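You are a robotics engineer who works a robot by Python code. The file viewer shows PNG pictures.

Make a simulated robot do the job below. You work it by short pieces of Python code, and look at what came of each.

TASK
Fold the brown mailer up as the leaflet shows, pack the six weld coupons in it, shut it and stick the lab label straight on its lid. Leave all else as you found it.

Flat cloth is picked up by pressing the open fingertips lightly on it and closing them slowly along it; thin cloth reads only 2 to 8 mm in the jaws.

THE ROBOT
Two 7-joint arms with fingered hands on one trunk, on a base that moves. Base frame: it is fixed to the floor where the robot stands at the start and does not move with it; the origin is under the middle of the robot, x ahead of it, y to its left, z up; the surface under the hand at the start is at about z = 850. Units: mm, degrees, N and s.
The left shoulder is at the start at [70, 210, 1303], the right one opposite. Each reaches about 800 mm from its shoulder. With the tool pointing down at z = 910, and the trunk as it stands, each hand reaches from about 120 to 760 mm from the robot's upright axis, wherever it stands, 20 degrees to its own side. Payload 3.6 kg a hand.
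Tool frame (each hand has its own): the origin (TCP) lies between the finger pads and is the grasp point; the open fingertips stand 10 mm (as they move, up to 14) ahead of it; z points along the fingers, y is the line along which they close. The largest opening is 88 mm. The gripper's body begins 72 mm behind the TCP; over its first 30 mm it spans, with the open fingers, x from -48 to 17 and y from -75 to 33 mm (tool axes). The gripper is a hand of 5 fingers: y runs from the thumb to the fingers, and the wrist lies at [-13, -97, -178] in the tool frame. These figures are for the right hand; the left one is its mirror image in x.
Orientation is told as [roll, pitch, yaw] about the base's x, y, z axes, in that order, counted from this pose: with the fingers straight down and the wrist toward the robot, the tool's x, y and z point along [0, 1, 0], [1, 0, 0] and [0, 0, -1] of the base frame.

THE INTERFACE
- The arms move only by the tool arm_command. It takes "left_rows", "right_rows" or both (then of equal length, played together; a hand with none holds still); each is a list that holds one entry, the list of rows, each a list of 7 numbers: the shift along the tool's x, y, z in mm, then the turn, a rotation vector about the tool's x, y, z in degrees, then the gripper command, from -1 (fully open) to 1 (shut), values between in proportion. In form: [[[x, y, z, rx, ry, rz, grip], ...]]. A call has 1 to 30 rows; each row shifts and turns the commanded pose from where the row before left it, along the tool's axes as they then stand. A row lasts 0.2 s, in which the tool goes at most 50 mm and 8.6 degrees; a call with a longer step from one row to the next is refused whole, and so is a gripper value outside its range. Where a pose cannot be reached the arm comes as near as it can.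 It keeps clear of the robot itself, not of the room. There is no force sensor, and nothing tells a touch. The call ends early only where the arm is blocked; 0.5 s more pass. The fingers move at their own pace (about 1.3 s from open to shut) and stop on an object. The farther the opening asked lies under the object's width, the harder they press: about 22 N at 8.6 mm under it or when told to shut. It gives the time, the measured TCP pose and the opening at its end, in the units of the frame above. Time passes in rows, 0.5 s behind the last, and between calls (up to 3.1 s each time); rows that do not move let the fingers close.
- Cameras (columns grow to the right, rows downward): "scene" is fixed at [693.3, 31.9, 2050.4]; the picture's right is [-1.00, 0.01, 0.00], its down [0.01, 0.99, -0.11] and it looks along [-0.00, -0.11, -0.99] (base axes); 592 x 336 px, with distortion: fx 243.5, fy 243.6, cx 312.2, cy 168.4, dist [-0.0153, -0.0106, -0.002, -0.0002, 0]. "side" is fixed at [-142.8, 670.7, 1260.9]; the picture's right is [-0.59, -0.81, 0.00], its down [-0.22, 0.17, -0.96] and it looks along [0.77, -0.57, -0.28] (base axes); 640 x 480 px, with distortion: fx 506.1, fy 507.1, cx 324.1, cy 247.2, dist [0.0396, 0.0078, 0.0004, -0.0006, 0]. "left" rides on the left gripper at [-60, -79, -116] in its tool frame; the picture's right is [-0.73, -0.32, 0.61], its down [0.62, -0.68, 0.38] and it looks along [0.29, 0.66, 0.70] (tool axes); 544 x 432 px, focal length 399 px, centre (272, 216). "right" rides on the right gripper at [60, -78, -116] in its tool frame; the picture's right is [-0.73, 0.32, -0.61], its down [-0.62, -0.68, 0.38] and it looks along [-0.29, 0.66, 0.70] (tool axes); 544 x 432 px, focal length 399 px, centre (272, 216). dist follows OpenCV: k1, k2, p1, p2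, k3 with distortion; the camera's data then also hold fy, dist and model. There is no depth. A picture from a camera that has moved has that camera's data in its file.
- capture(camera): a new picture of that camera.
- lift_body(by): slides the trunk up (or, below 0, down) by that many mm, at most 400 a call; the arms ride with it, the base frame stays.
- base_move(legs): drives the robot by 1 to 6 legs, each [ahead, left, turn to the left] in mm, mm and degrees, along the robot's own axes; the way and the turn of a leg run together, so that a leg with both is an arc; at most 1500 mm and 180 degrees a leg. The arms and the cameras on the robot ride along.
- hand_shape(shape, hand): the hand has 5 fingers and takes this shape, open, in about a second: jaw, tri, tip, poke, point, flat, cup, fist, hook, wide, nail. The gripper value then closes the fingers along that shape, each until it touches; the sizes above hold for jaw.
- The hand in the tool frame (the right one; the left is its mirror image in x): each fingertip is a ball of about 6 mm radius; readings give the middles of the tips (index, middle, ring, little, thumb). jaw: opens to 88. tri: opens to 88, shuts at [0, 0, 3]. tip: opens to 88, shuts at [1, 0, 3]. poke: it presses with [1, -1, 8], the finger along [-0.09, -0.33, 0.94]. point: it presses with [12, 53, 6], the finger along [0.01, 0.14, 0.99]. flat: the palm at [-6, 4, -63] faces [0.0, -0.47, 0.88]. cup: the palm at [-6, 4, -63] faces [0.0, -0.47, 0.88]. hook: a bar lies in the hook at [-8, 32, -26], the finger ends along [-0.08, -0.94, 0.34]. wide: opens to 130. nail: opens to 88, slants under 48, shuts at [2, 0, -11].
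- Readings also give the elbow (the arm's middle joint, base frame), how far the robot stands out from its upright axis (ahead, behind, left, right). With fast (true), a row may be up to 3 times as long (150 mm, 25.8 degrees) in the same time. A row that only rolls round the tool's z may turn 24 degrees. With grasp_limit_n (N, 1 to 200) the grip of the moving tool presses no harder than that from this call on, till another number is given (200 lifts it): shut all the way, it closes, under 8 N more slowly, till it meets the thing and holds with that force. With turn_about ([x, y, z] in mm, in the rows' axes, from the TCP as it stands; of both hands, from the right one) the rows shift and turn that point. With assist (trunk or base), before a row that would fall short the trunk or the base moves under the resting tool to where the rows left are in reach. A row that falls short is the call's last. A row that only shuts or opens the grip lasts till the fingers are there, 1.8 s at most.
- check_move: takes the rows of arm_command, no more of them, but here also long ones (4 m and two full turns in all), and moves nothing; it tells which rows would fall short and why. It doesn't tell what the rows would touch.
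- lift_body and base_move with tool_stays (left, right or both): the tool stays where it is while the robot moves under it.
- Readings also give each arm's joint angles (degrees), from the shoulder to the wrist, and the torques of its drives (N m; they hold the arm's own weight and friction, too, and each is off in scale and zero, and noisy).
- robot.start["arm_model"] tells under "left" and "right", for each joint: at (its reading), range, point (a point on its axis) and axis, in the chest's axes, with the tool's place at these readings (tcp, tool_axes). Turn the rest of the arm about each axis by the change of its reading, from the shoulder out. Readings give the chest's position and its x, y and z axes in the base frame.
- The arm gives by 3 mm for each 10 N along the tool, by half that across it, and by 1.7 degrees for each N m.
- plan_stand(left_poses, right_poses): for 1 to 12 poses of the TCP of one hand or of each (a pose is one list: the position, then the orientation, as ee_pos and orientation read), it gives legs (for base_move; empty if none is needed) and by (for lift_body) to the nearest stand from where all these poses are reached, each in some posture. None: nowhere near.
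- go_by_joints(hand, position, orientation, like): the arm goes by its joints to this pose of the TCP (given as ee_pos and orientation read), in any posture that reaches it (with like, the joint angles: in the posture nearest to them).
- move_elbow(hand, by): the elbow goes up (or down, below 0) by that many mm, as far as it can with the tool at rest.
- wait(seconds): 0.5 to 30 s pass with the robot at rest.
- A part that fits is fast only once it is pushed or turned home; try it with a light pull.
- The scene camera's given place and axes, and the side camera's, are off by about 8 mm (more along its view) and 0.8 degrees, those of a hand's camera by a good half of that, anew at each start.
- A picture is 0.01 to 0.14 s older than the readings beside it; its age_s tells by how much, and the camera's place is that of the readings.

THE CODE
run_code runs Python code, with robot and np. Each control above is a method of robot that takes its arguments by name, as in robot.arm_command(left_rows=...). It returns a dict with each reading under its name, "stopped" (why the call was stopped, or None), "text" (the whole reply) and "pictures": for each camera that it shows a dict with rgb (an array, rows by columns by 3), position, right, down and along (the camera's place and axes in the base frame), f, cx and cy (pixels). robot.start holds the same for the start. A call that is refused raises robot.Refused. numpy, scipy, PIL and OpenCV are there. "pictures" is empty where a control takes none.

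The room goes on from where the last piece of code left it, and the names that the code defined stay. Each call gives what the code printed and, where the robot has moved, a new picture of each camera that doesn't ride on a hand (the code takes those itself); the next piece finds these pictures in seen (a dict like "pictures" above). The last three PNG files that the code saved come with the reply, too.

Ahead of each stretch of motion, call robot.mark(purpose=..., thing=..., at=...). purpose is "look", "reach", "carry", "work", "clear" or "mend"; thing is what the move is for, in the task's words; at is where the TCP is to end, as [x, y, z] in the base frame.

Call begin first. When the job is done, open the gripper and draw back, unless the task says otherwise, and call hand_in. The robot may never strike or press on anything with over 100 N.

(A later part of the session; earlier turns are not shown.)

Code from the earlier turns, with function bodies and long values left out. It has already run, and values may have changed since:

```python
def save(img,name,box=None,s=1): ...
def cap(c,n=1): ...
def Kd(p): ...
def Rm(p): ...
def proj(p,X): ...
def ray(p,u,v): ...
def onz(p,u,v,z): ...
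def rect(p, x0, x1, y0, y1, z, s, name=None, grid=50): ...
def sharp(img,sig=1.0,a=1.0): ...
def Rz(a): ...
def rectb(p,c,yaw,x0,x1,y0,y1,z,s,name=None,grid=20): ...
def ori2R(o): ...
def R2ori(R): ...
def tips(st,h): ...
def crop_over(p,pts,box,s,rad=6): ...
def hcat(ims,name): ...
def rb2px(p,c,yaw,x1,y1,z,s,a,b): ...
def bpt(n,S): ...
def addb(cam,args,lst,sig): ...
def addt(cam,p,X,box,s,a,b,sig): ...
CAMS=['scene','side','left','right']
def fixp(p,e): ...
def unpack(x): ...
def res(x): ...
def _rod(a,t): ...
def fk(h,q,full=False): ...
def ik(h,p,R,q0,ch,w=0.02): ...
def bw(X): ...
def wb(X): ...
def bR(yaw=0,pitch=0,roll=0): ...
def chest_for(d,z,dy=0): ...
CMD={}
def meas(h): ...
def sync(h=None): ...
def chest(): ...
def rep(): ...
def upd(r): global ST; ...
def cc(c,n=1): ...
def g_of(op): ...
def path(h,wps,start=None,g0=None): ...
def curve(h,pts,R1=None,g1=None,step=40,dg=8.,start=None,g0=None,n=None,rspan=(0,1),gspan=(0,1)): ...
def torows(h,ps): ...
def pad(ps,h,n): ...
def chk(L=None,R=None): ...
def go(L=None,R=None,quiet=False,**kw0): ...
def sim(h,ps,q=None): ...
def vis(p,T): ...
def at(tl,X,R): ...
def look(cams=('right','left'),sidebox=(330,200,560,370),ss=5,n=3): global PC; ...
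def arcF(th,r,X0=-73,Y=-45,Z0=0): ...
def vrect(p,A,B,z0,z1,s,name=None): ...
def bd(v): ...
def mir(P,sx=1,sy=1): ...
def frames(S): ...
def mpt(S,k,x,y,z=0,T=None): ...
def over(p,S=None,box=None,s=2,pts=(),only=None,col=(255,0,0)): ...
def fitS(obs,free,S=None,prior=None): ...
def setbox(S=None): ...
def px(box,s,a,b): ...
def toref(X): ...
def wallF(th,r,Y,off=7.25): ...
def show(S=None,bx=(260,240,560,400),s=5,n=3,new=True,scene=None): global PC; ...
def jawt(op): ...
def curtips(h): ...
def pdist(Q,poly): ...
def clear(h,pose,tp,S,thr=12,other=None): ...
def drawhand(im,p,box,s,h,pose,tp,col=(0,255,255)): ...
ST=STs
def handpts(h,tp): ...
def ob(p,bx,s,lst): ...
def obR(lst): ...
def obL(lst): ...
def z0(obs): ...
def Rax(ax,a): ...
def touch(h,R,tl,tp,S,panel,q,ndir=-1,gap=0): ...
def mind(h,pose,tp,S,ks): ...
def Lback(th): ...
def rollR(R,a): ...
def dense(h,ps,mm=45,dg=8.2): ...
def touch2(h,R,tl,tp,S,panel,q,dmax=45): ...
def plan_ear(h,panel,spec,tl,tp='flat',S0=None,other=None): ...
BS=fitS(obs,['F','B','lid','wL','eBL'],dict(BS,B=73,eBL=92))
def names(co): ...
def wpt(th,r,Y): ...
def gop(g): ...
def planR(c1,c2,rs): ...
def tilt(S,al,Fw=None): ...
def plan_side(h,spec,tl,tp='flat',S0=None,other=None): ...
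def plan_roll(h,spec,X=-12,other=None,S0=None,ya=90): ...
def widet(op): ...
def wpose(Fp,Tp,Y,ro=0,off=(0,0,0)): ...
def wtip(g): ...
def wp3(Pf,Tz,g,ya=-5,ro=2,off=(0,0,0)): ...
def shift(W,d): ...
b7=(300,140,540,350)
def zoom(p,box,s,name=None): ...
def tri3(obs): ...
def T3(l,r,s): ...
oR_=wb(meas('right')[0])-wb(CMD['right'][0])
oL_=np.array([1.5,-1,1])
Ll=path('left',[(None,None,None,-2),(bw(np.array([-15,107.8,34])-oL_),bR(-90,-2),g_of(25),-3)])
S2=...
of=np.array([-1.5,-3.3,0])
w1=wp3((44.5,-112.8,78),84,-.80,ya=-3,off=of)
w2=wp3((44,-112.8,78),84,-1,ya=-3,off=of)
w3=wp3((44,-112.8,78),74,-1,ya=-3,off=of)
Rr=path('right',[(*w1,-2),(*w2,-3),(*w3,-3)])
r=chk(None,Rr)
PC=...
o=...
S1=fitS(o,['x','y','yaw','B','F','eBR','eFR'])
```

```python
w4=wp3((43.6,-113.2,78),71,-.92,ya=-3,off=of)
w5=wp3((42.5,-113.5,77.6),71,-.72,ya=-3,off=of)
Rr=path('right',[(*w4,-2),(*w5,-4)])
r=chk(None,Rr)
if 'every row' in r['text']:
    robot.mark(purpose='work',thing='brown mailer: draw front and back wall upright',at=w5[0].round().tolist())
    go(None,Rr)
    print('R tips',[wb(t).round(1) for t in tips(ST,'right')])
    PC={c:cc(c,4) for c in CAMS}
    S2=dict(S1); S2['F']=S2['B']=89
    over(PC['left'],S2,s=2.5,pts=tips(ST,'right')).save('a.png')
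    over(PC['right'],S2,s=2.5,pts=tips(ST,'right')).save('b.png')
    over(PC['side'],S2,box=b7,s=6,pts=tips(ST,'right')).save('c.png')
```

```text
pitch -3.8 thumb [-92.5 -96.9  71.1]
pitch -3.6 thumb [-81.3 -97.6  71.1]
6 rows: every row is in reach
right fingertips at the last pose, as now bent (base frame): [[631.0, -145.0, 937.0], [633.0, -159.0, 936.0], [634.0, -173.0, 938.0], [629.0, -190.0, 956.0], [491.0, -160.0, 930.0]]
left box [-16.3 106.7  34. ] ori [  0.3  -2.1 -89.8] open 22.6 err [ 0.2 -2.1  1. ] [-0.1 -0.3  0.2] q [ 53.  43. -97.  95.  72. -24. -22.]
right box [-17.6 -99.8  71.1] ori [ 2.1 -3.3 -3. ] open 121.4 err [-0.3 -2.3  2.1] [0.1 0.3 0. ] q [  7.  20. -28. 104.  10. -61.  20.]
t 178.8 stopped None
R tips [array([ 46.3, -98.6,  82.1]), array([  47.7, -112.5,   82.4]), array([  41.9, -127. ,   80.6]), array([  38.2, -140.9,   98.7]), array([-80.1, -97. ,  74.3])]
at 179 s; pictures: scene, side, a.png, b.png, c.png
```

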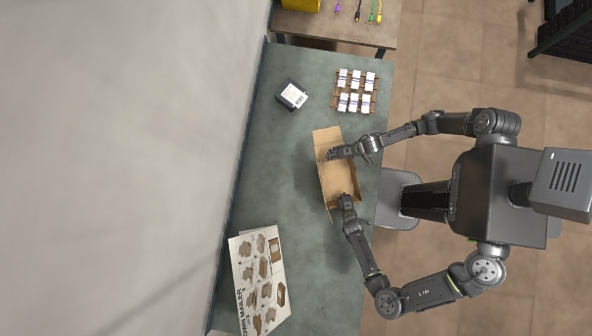

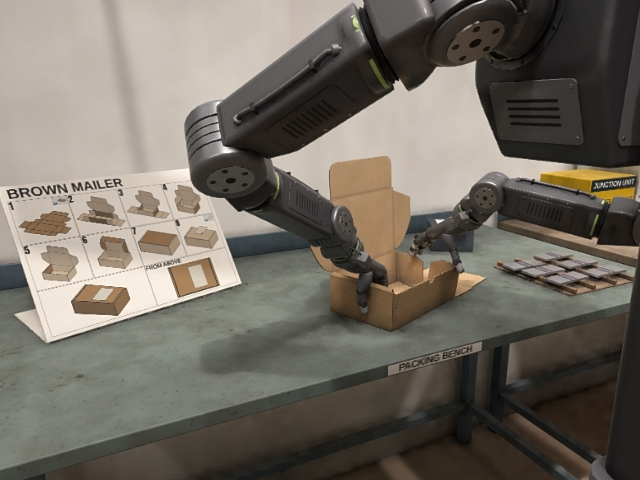

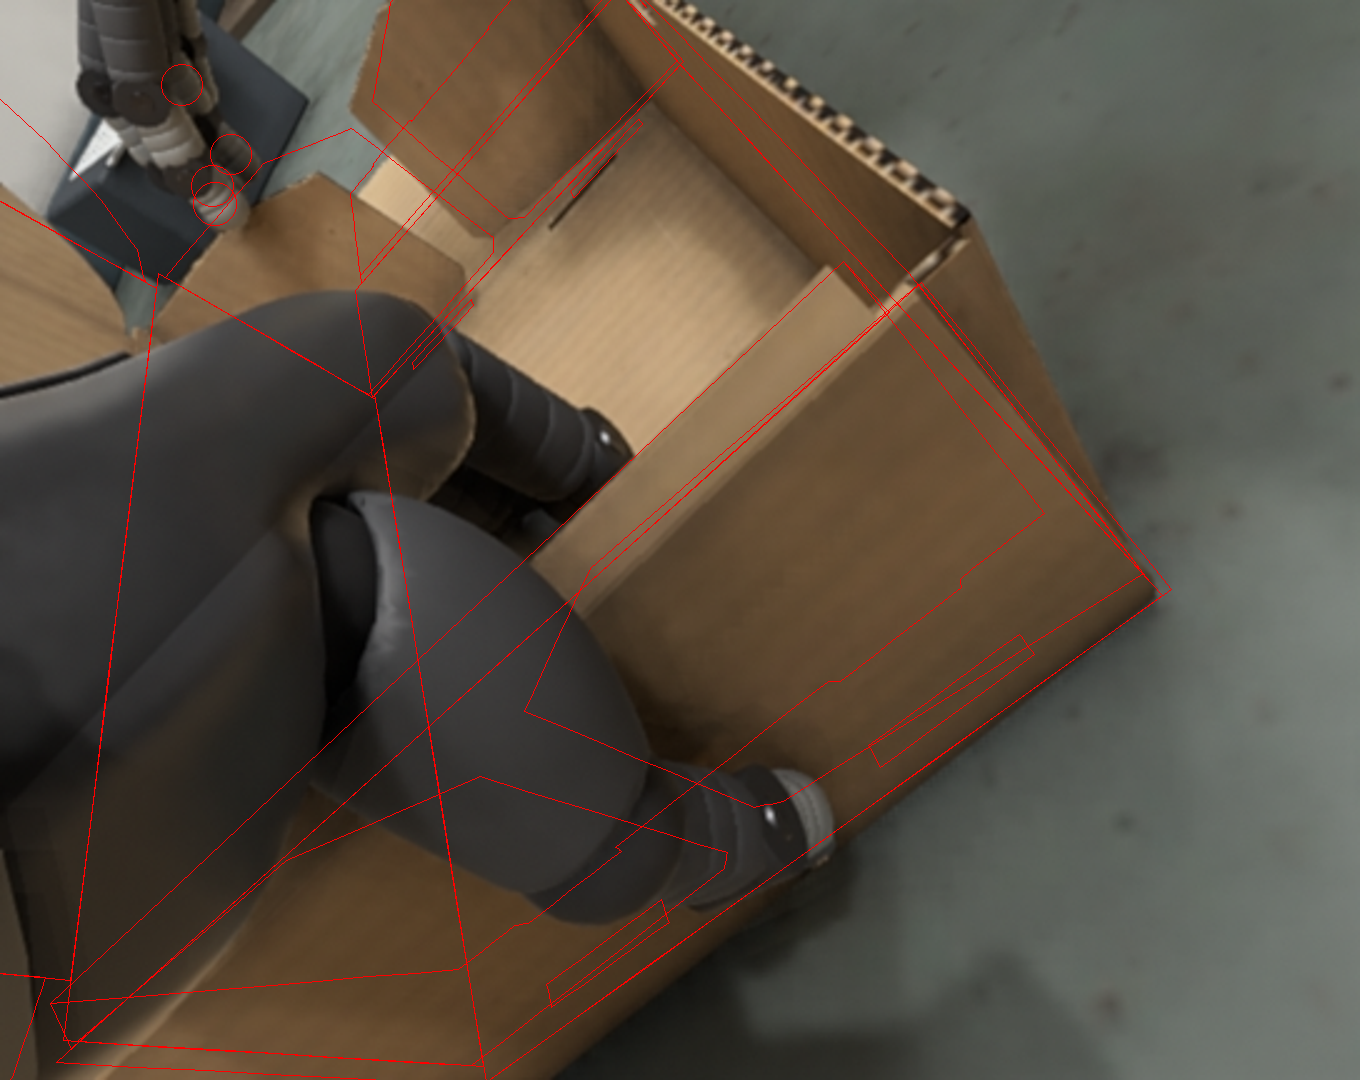

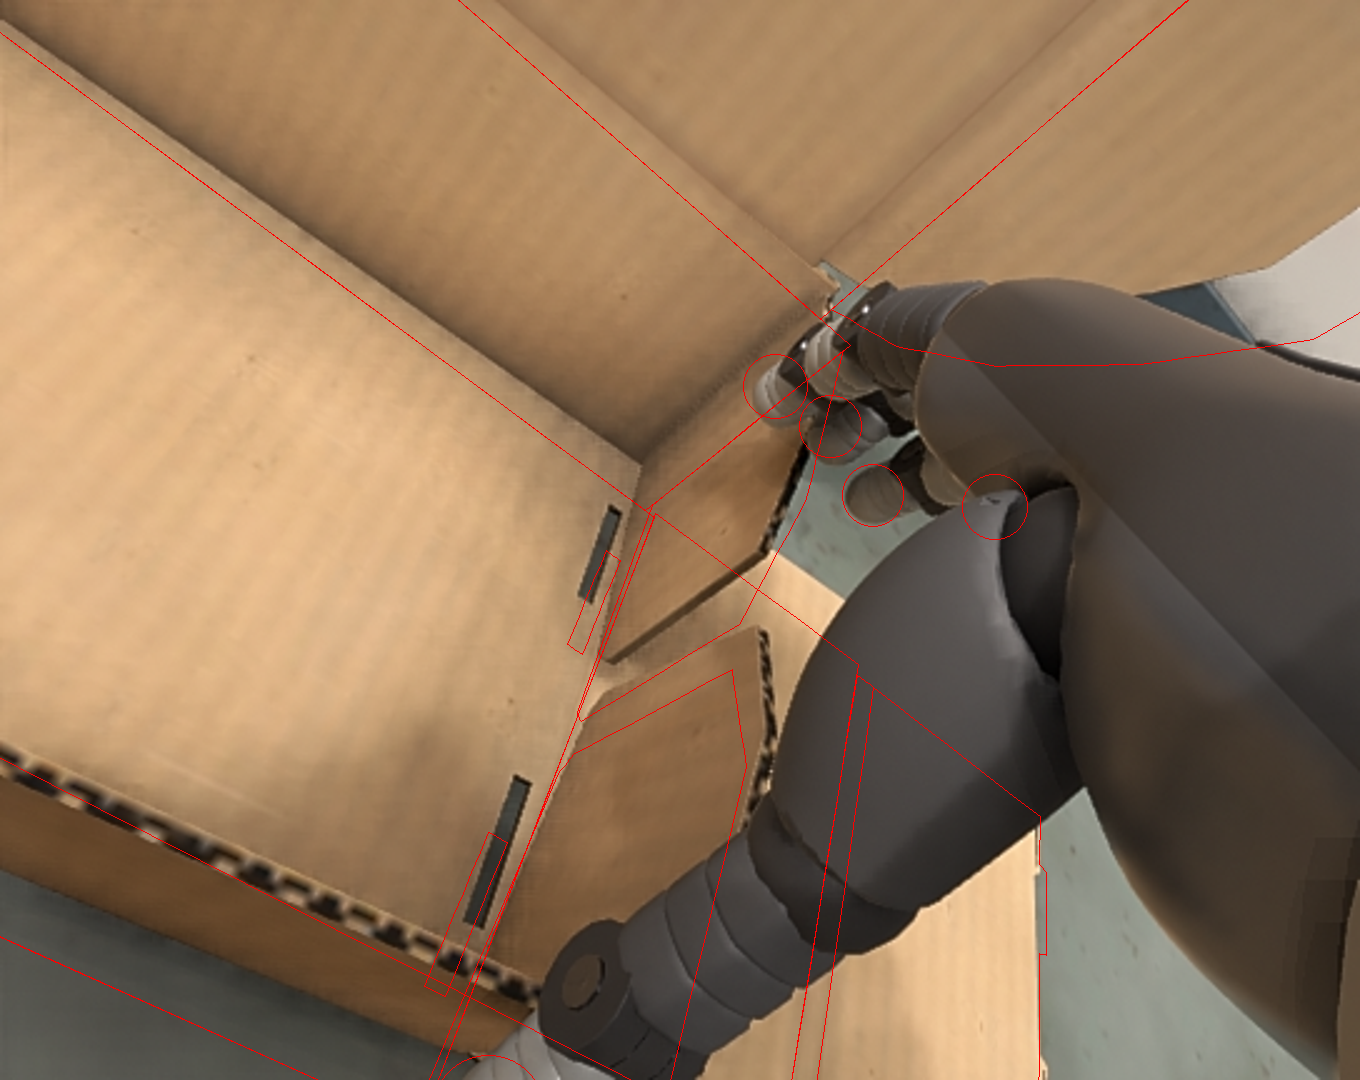

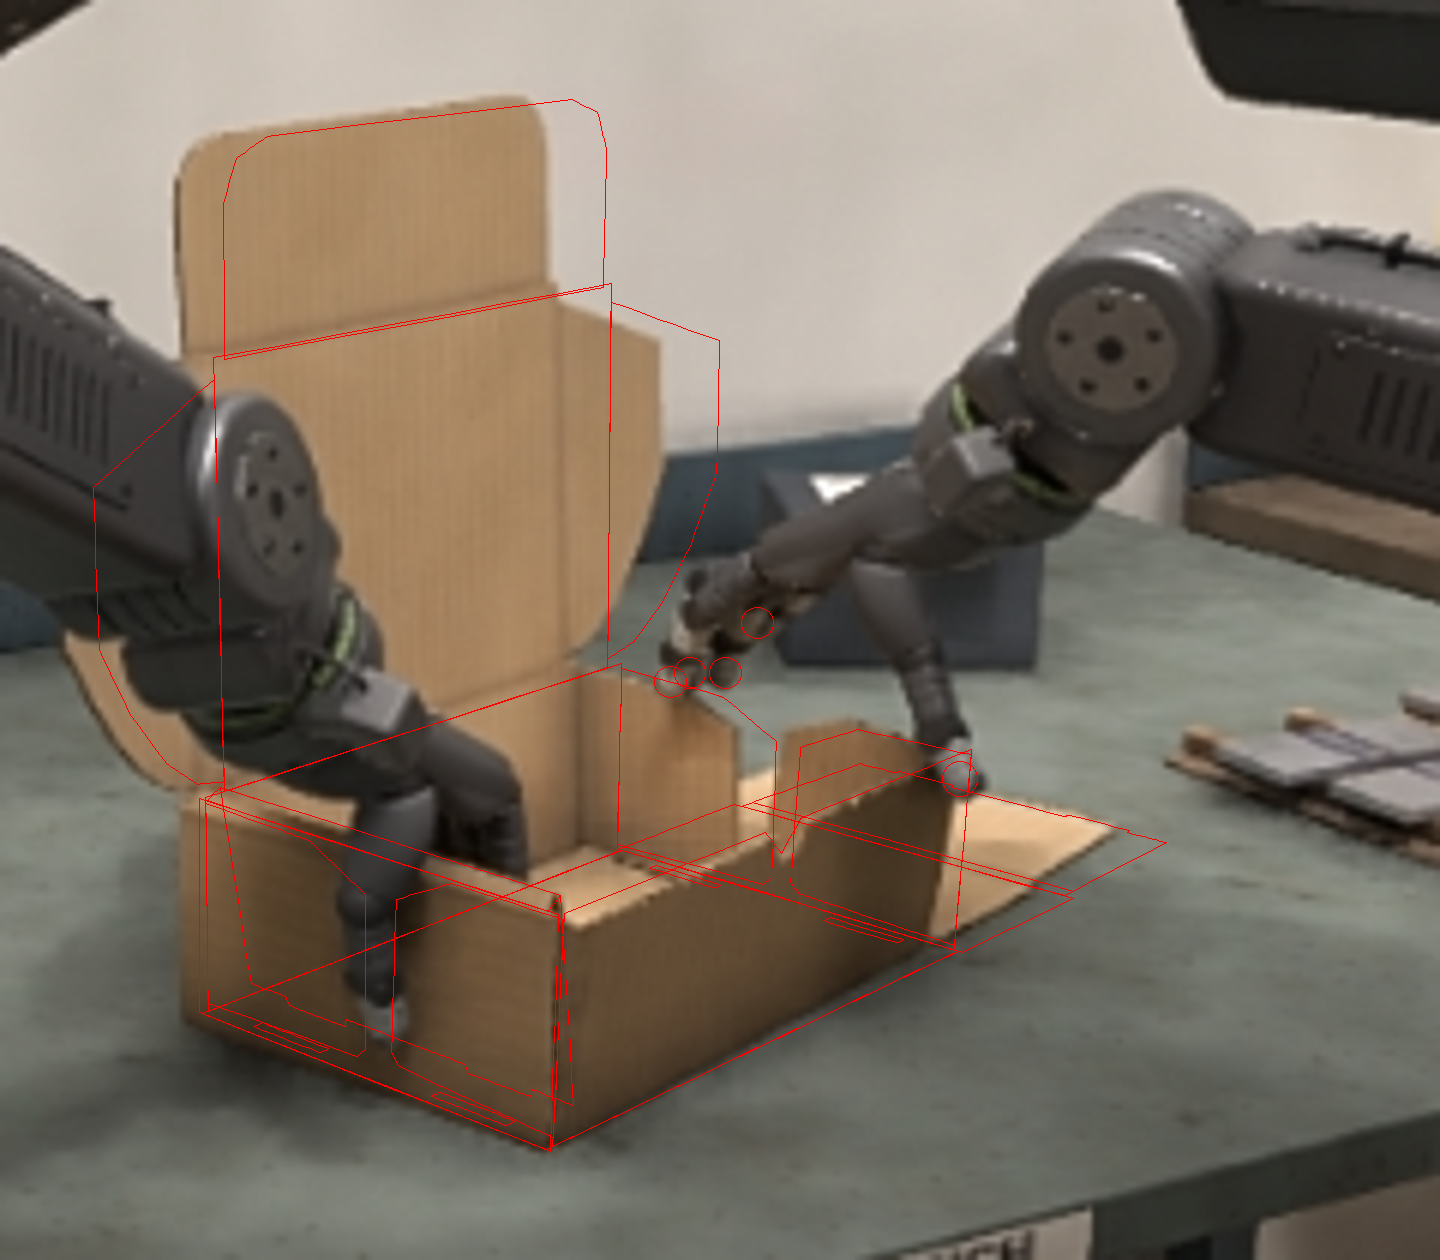

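```python
o=z0(ob(PC['right'],(0,0),2.5,[('base',(55.5,-111.2),615,508),('base',(24.5,-111.2),585,600),('base',(-24.5,-111.2),522,778),('base',(-55.5,-111.2),472,926),('eBR',(135.7,-186.7),768,550),('eFR',(-135.7,-186.7),762,628)])+ob(PC['left'],(0,0),2.5,[('F',(-153,115),962,217),('base',(-75.5,119),1156,595),('eBR',(135.7,-186.7),318,172),('eFR',(-135.7,-186.7),349,104),('base',(-24.5,-111.2),550,228),('base',(-55.5,-111.2),615,154)])+ob(PC['side'],b7,6,[('base',(-75.5,-115),930,938),('iR',(-70.6,-278.5),1120,827),('oL',(-77,119),549,1152),('oL',(77,119),183,1018),('wR',(271.5,-175.3),659,342),('eBR',(135.7,-186.7),738,729),('tuck',(372,0),360,112)][:6]))
S1=fitS(o,['x','y','yaw','B','F','eBR','eFR'],S1)
BS.update(S1); setbox(); rep()
print('R tips',[wb(t).round(1) for t in tips(ST,'right')])
print('L tips',[wb(t).round(1) for t in tips(ST,'left')])
def T3g(l,r,s,S=2.5):
    o=[]
    if l: o.append((PC['left'],px((0,0),S,*l)))
    if r: o.append((PC['right'],px((0,0),S,*r)))
    if s: o.append((PC['side'],px(b7,6,*s)))
    X,e=tri3(o); return wb(X).round(1),e
print('bevel',T3g((318,172),(768,550),(738,729)),wb(mpt(BS,'eBR',135.7,-186.7)).round(1))
print('root',T3g((160,337),(829,296),(583,668)),wb(mpt(BS,'eBR',151,-115)).round(1))
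print('Fbevel',T3g((349,104),(762,628),(785,733)),wb(mpt(BS,'eFR',-135.7,-186.7)).round(1))
show(BS,b7,5,new=False,scene=(270,90,400,240))
```

```text
{'x': np.float64(43.4), 'y': np.float64(-28.4), 'yaw': np.float64(21.0), 'B': np.float64(86.3), 'F': np.float64(83.1), 'eBR': np.float64(87.4), 'eFR': np.float64(87.2)} res [-1.7  0.6 -2.5  0.1 -2.6  0.6 -3.  -0.7 -1.2  0.6  0.3 -1.  -2.1 -1.3 -0.4  0.2 -3.8 -3.6 -4.2 -0.6 -1.5 -0.9 -1.3 -0.7 -1.   0.8 -0.4  0.4  0.6 -1.1  0.3
 -0.6 -0.5 -0.9  0.4 -0.7]
left box [-19.3 106.6  34. ] ori [  0.3  -2.1 -93.7] open 22.6 err [ 0.  -2.1  1. ] [-0.1 -0.3  0.2] q [ 53.  43. -97.  95.  72. -24. -22.]
right box [-34.5 -99.4  71.1] ori [ 2.1 -3.3 -6.9] open 121.4 err [-0.4 -2.2  2.1] [0.1 0.3 0. ] q [  7.  20. -28. 104.  10. -61.  20.]
t 178.8 stopped None
R tips [array([  29.2, -102.5,   82.1]), array([  29.7, -116.5,   82.4]), array([  22.9, -130.5,   80.6]), array([  18.3, -144.1,   98.7]), array([-96.7, -92.3,  74.3])]
L tips [array([-26.5,  89.1,  31.4]), array([-10.9,  88.8,  31.5]), array([ 2.5, 90.3, 33.5]), array([16.2, 91.1, 45.9]), array([-19.4, 126.7,  29.9])]
bevel (array([  10.3, -120.3,   63.2]), array([-2.7,  0.4, -1.1,  1.5, -0.1,  0.1])) [   7.9 -118.3   65.9]
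root (array([  81.7, -116.5,   71.8]), array([-5.1, -0.3, -2.5,  3.4, -1.1,  1. ])) [  80.4 -115.    76.6]
Fbevel (array([ -11.7, -119.2,   67.9]), array([-2.3,  0.6, -0.9,  1.2,  0.3, -0.5])) [ -11.6 -118.5   69.6]
at 179 s; pictures: a.png, b.png, c.png
```

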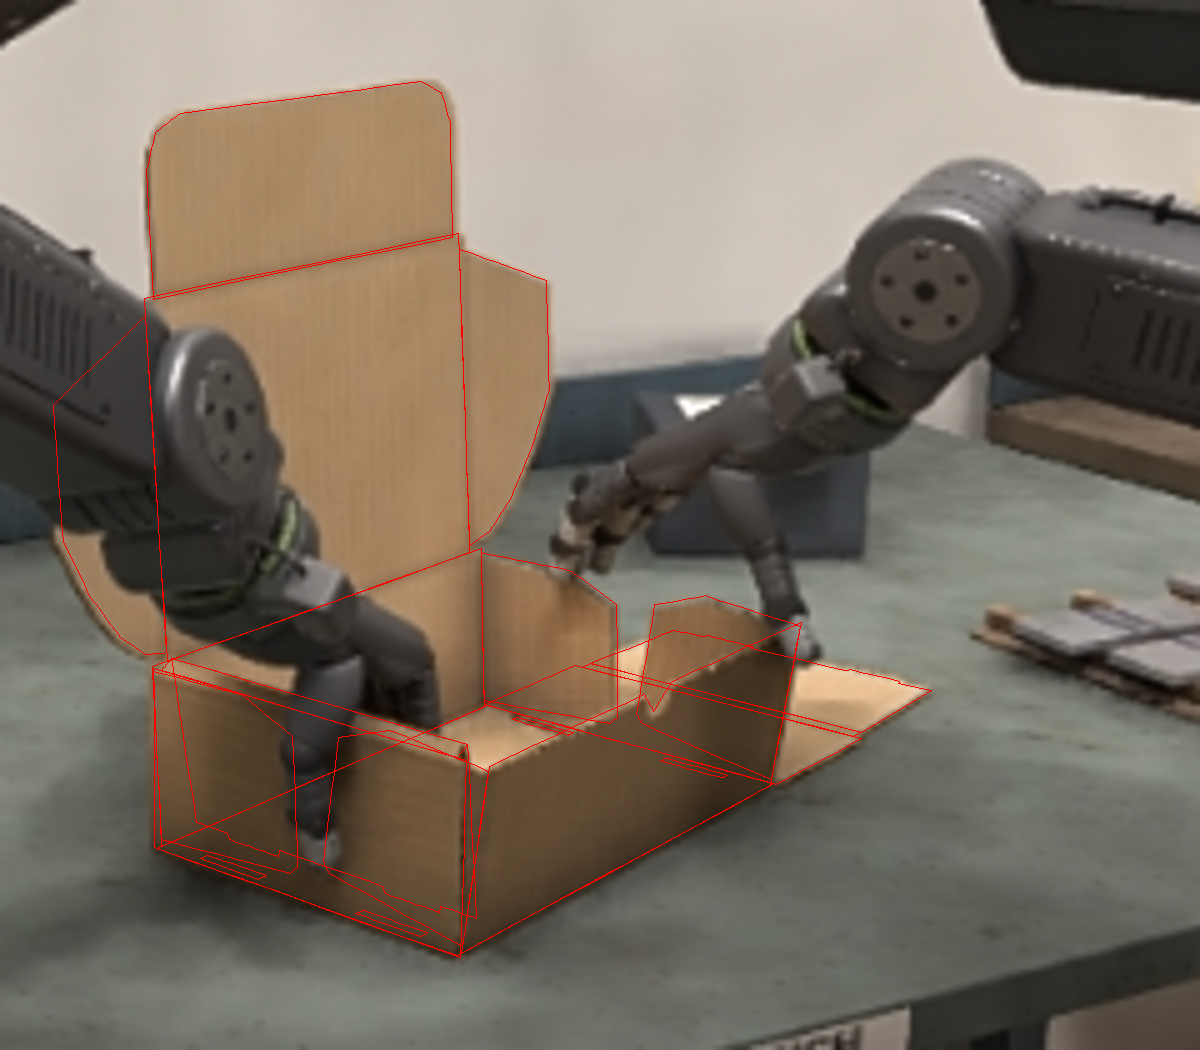

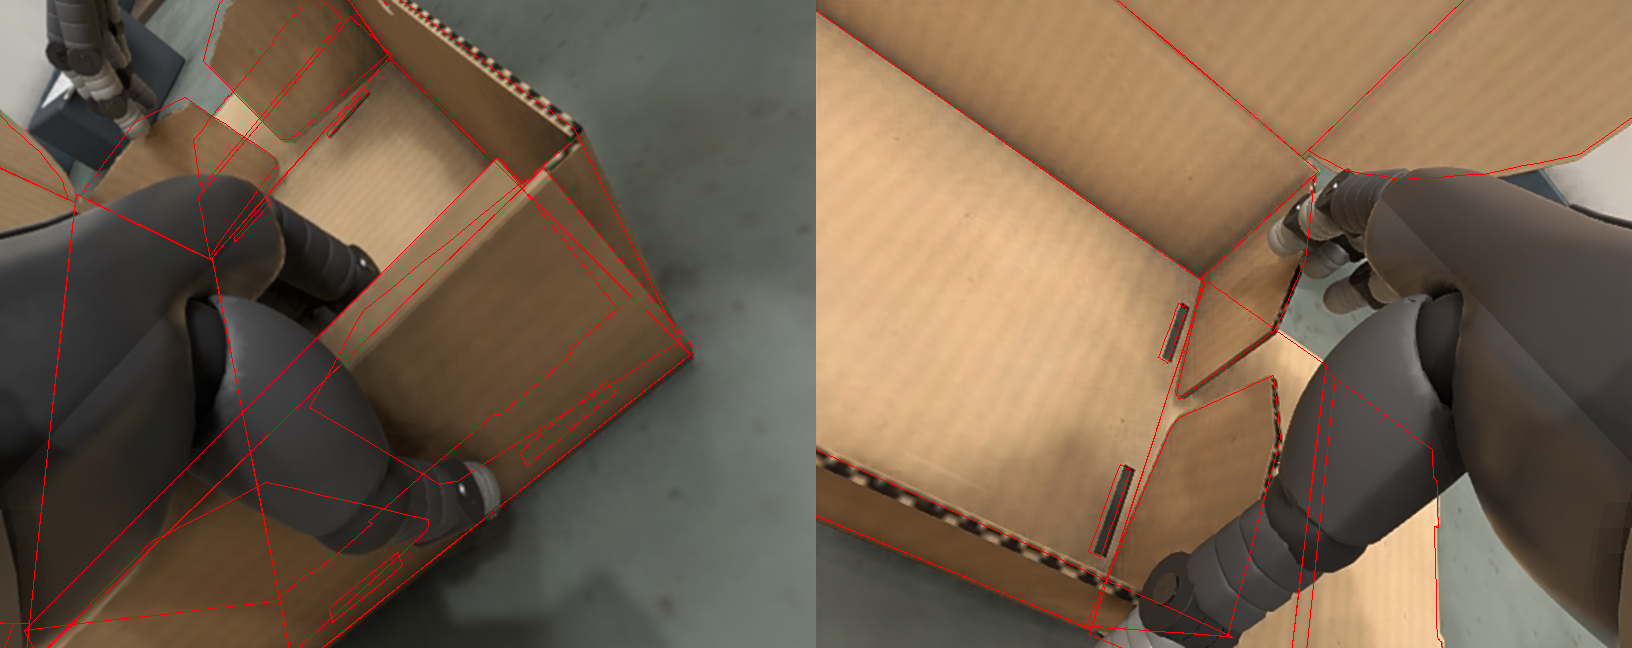

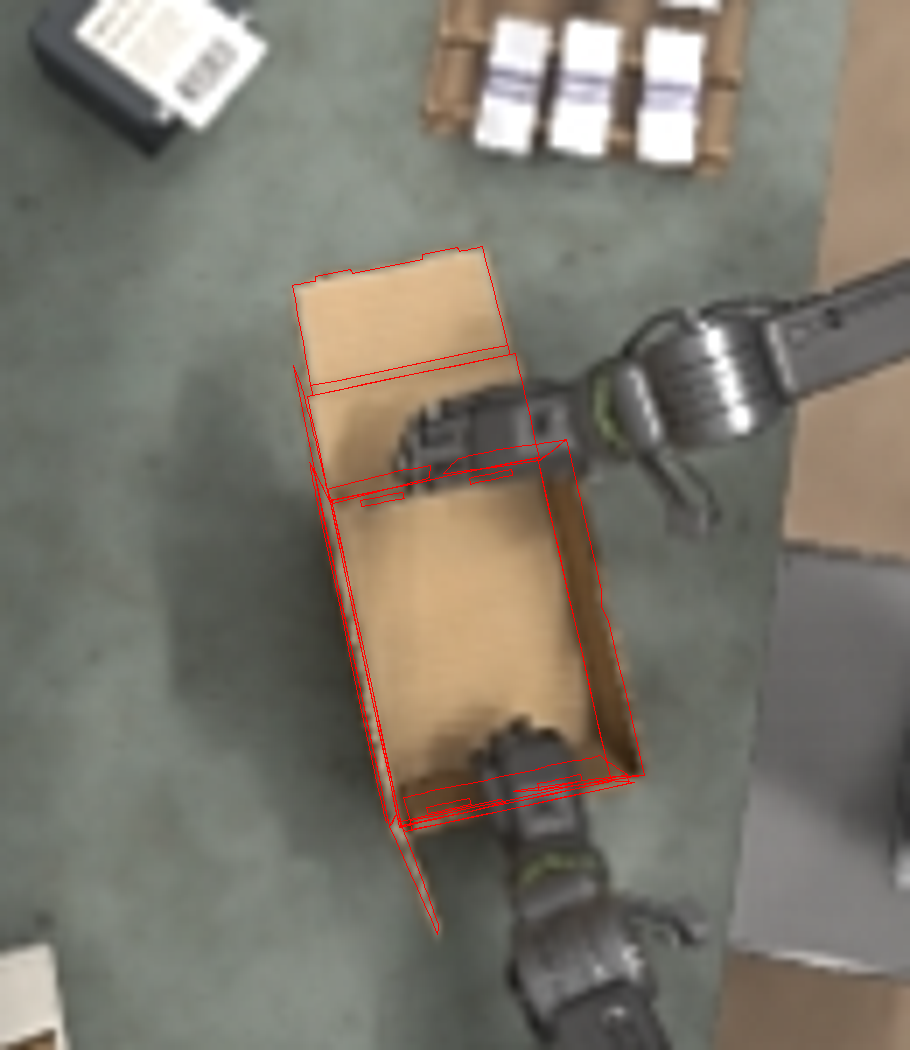

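```python
of=np.array([-1.2,-3,1.0])
w1=wp3((37,-116.5,90),78,-1,ya=-6,off=of); w2=wp3((44,-116.3,91),86,-1,ya=-4,off=of); w3=wp3((49.5,-116.2,86.5),84.5,-1,ya=-3,off=of)
Rr=path('right',[(*w1,-2),(*w2,-1),(*w3,-2)])
r=chk(None,Rr)
if 'every row' in r['text']:
    robot.mark(purpose='mend',thing='brown mailer: new hold on back ear and front wall',at=w3[0].round().tolist())
    go(None,Rr)
    print('R tips',[wb(t).round(1) for t in tips(ST,'right')])
    PC={c:cc(c,4) for c in CAMS}
    S2=dict(BS); S2['B']=84
    over(PC['left'],S2,s=2.5,pts=tips(ST,'right')).save('a.png')
    over(PC['right'],S2,s=2.5,pts=tips(ST,'right')).save('b.png')
    over(PC['side'],S2,box=b7,s=6,pts=tips(ST,'right')).save('c.png')
```

```text
pitch -5.9 thumb [-102.6  -92.7   77.9]
pitch -3.0 thumb [-96.8 -97.3  86.1]
pitch -1.8 thumb [-91.6 -99.7  84.6]
5 rows: every row is in reach
right fingertips at the last pose, as now bent (base frame): [[640.0, -141.0, 934.0], [645.0, -155.0, 934.0], [642.0, -169.0, 933.0], [640.0, -184.0, 950.0], [514.0, -164.0, 930.0]]
left box [-19.1 106.4  33.8] ori [  0.3  -2.1 -93.7] open 22.4 err [ 0.2 -2.2  0.8] [-0.1 -0.3  0.2] q [ 53.  43. -97.  95.  72. -24. -22.]
right box [ -19.6 -103.4   74.3] ori [ 2.3 -1.6 -3. ] open 130.1 err [-0.3 -3.5  1.5] [0.3 0.2 0. ] q [ 11.  21. -30. 101.  16. -62.  16.]
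t 180.3 stopped None
R tips [array([  49.9, -102.5,   89. ]), array([  50.2, -116.9,   86.7]), array([  49.8, -130.7,   89.3]), array([  43. , -147.5,  107.9]), array([ -91. , -100.1,   85.3])]
at 180 s; pictures: scene, side, a.png, b.png, c.png
```

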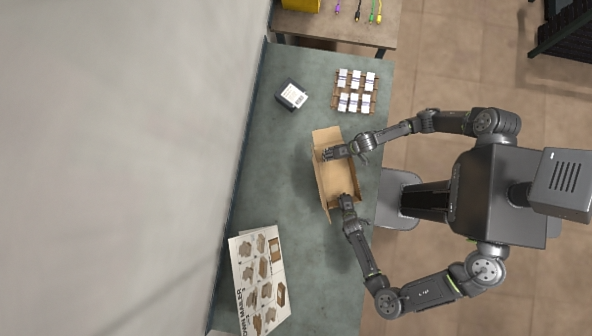

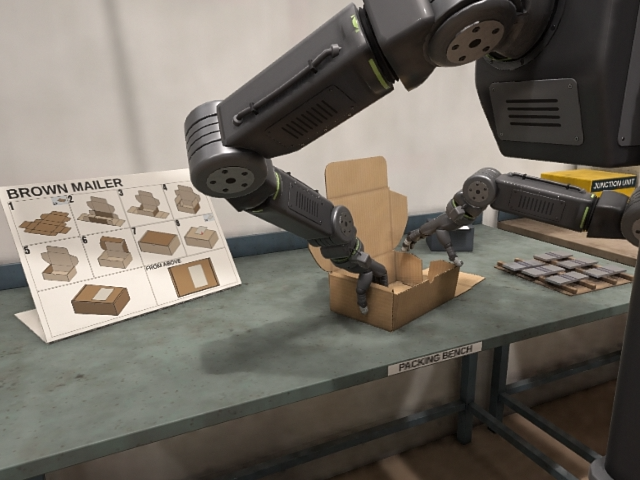

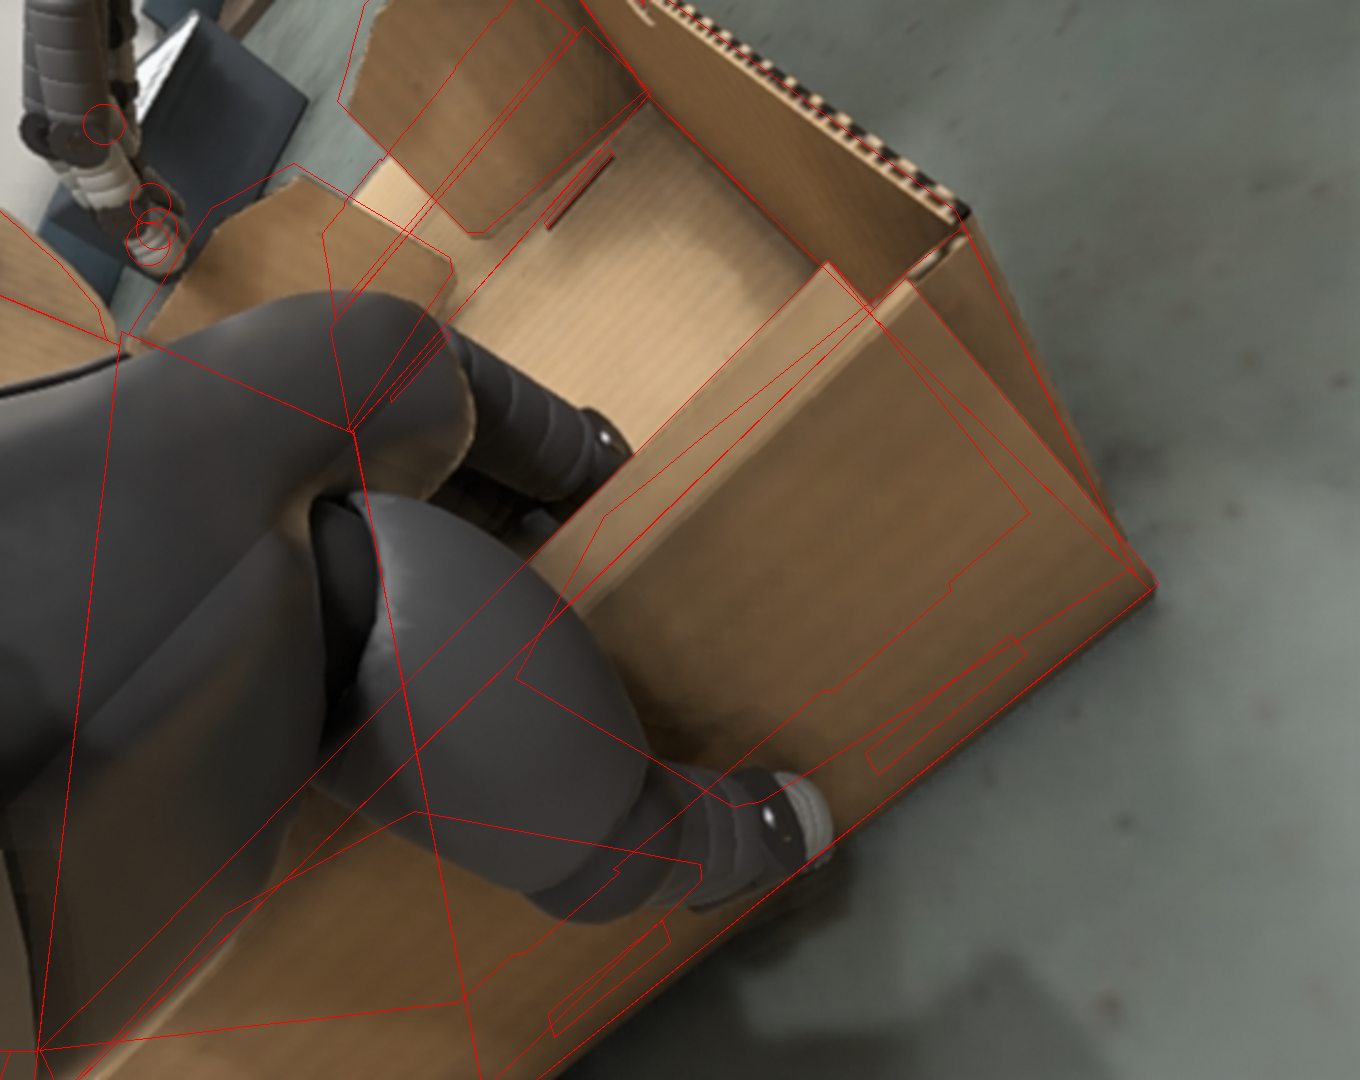

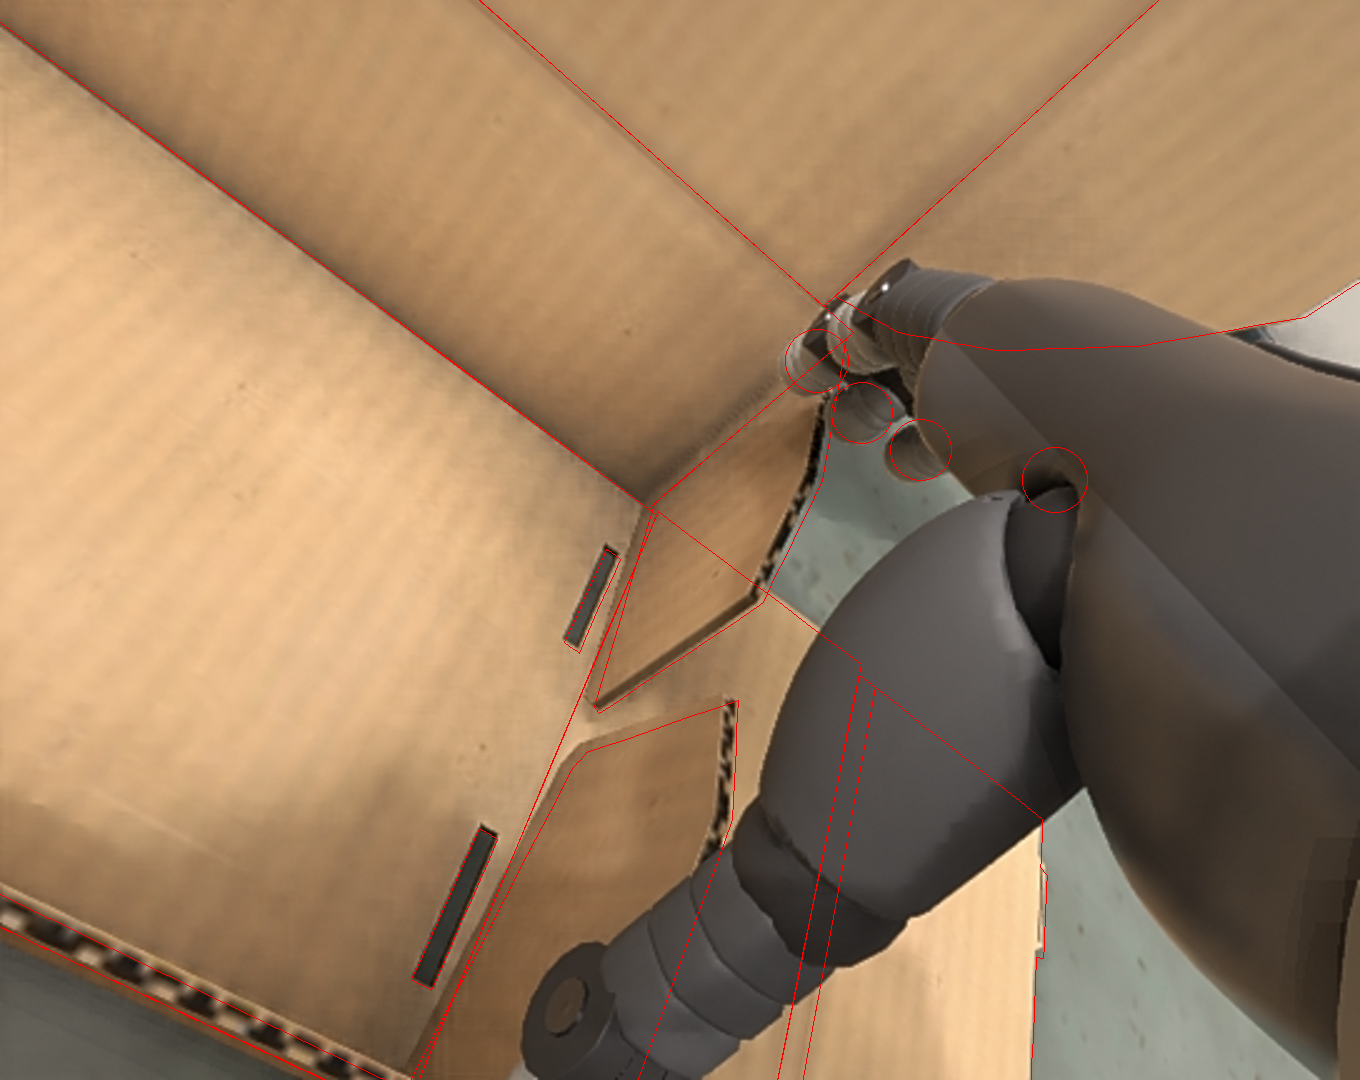

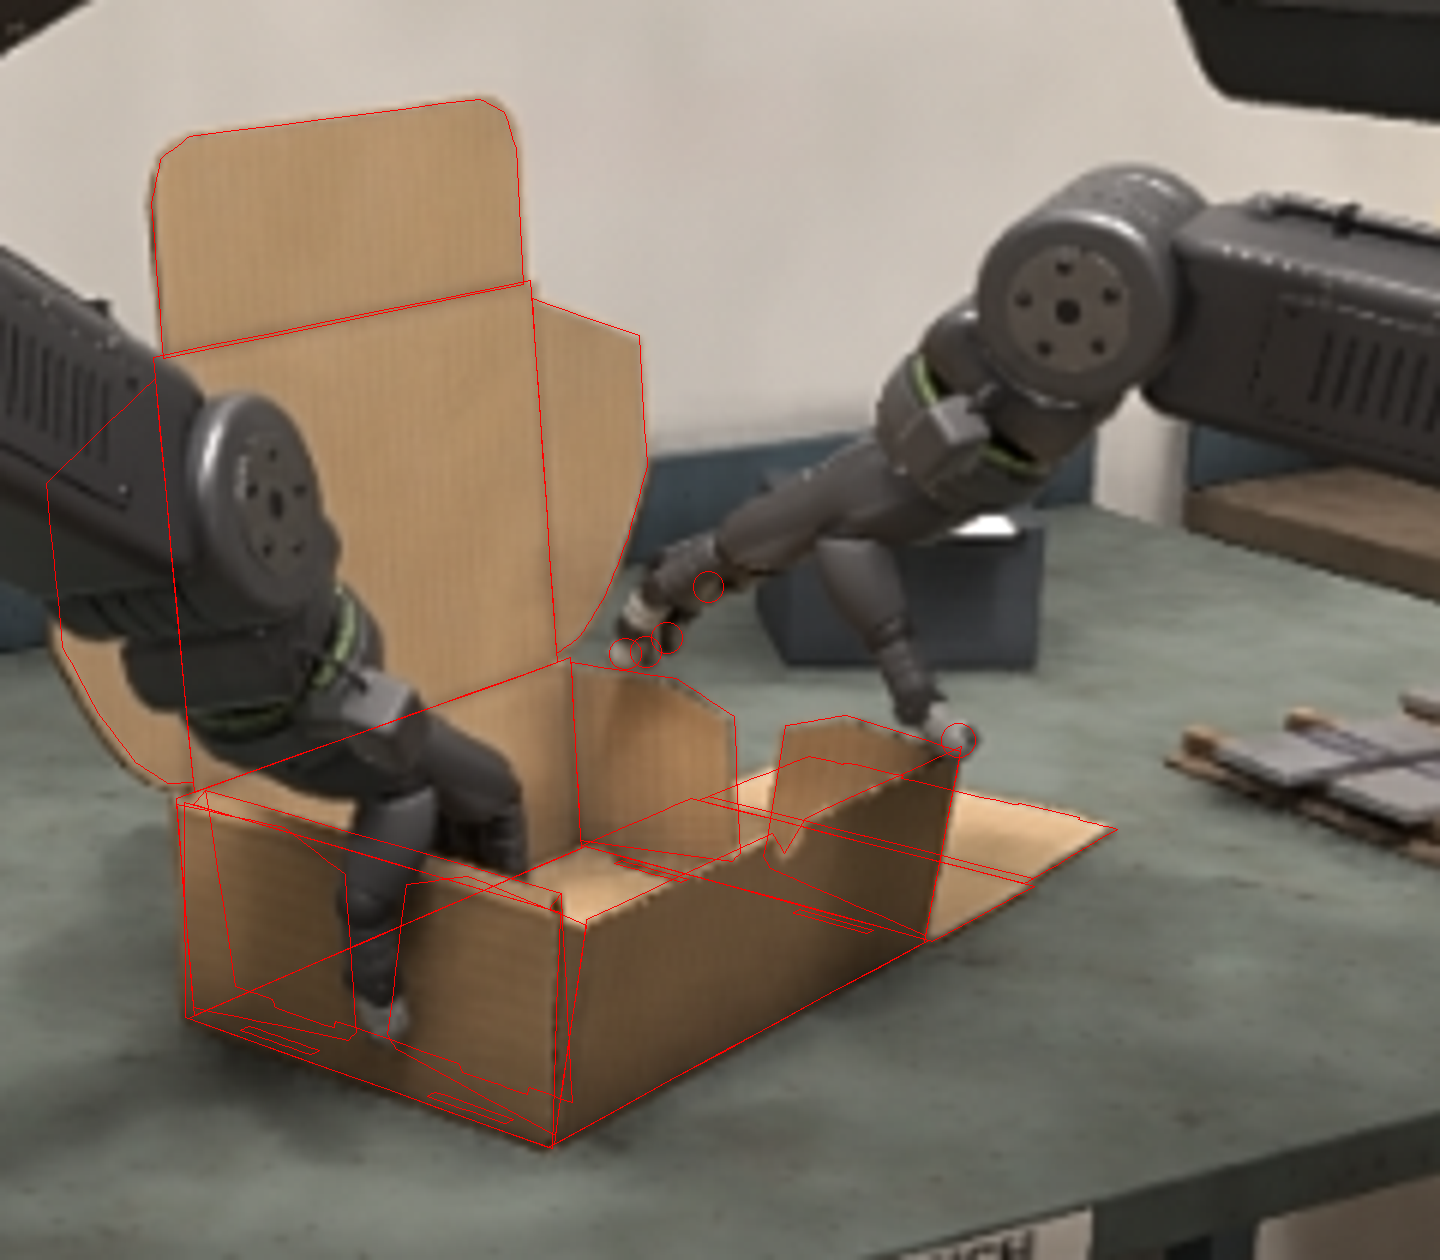

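```python
BS['B']=84
w1=wp3((50,-114.4,83.5),82.5,-1,ya=-3,off=of); w2=wp3((50,-114.4,76),79,-1,ya=-3,off=of)
Rr=path('right',[(*w1,-2),(*w2,-3)])
r=chk(None,Rr)
if 'every row' in r['text']:
    robot.mark(purpose='work',thing='brown mailer: pin it by the back ear',at=w2[0].round().tolist())
    go(None,Rr)
    print('R tips',[wb(t).round(1) for t in tips(ST,'right')]); print(ST['right_fingertips'])
    PC={c:cc(c,4) for c in CAMS}
    over(PC['left'],BS,s=2.5,pts=tips(ST,'right')).save('a.png')
    over(PC['right'],BS,s=2.5,pts=tips(ST,'right')).save('b.png')
    over(PC['side'],BS,box=b7,s=6,pts=tips(ST,'right')).save('c.png')
```

```text
pitch -1.4 thumb [-91.1 -97.9  82.6]
pitch 0.2 thumb [-91.1 -97.9  79. ]
5 rows: every row is in reach
right fingertips at the last pose, as now bent (base frame): [[646.0, -139.0, 929.0], [649.0, -152.0, 927.0], [651.0, -166.0, 930.0], [648.0, -184.0, 948.0], [507.0, -163.0, 930.0]]
left box [-19.8 106.6  33.9] ori [  0.3  -2.1 -93.7] open 24.9 err [-0.5 -2.1  0.9] [-0.1 -0.3  0.2] q [ 53.  43. -97.  95.  73. -24. -22.]
right box [ -20.  -101.7   69.3] ori [ 2.  -0.6 -3.1] open 130.2 err [-0.8 -3.6  4.5] [-0.  -0.8 -0.1] q [ 12.  20. -30.  99.  16. -62.  16.]
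t 181.8 stopped None
R tips [array([  49.8, -100.9,   82.8]), array([  53.1, -114.8,   83.3]), array([  49.6, -129.1,   83.2]), array([  43.1, -145.8,  102. ]), array([-91.2, -98.2,  81.6])]
[[5.0, 69.8, -12.6], [-8.7, 73.8, -13.5], [-23.1, 71.1, -14.0], [-39.5, 65.7, -33.4], [0.1, -71.1, -13.0]]
at 182 s; pictures: scene, side, a.png, b.png, c.png
```

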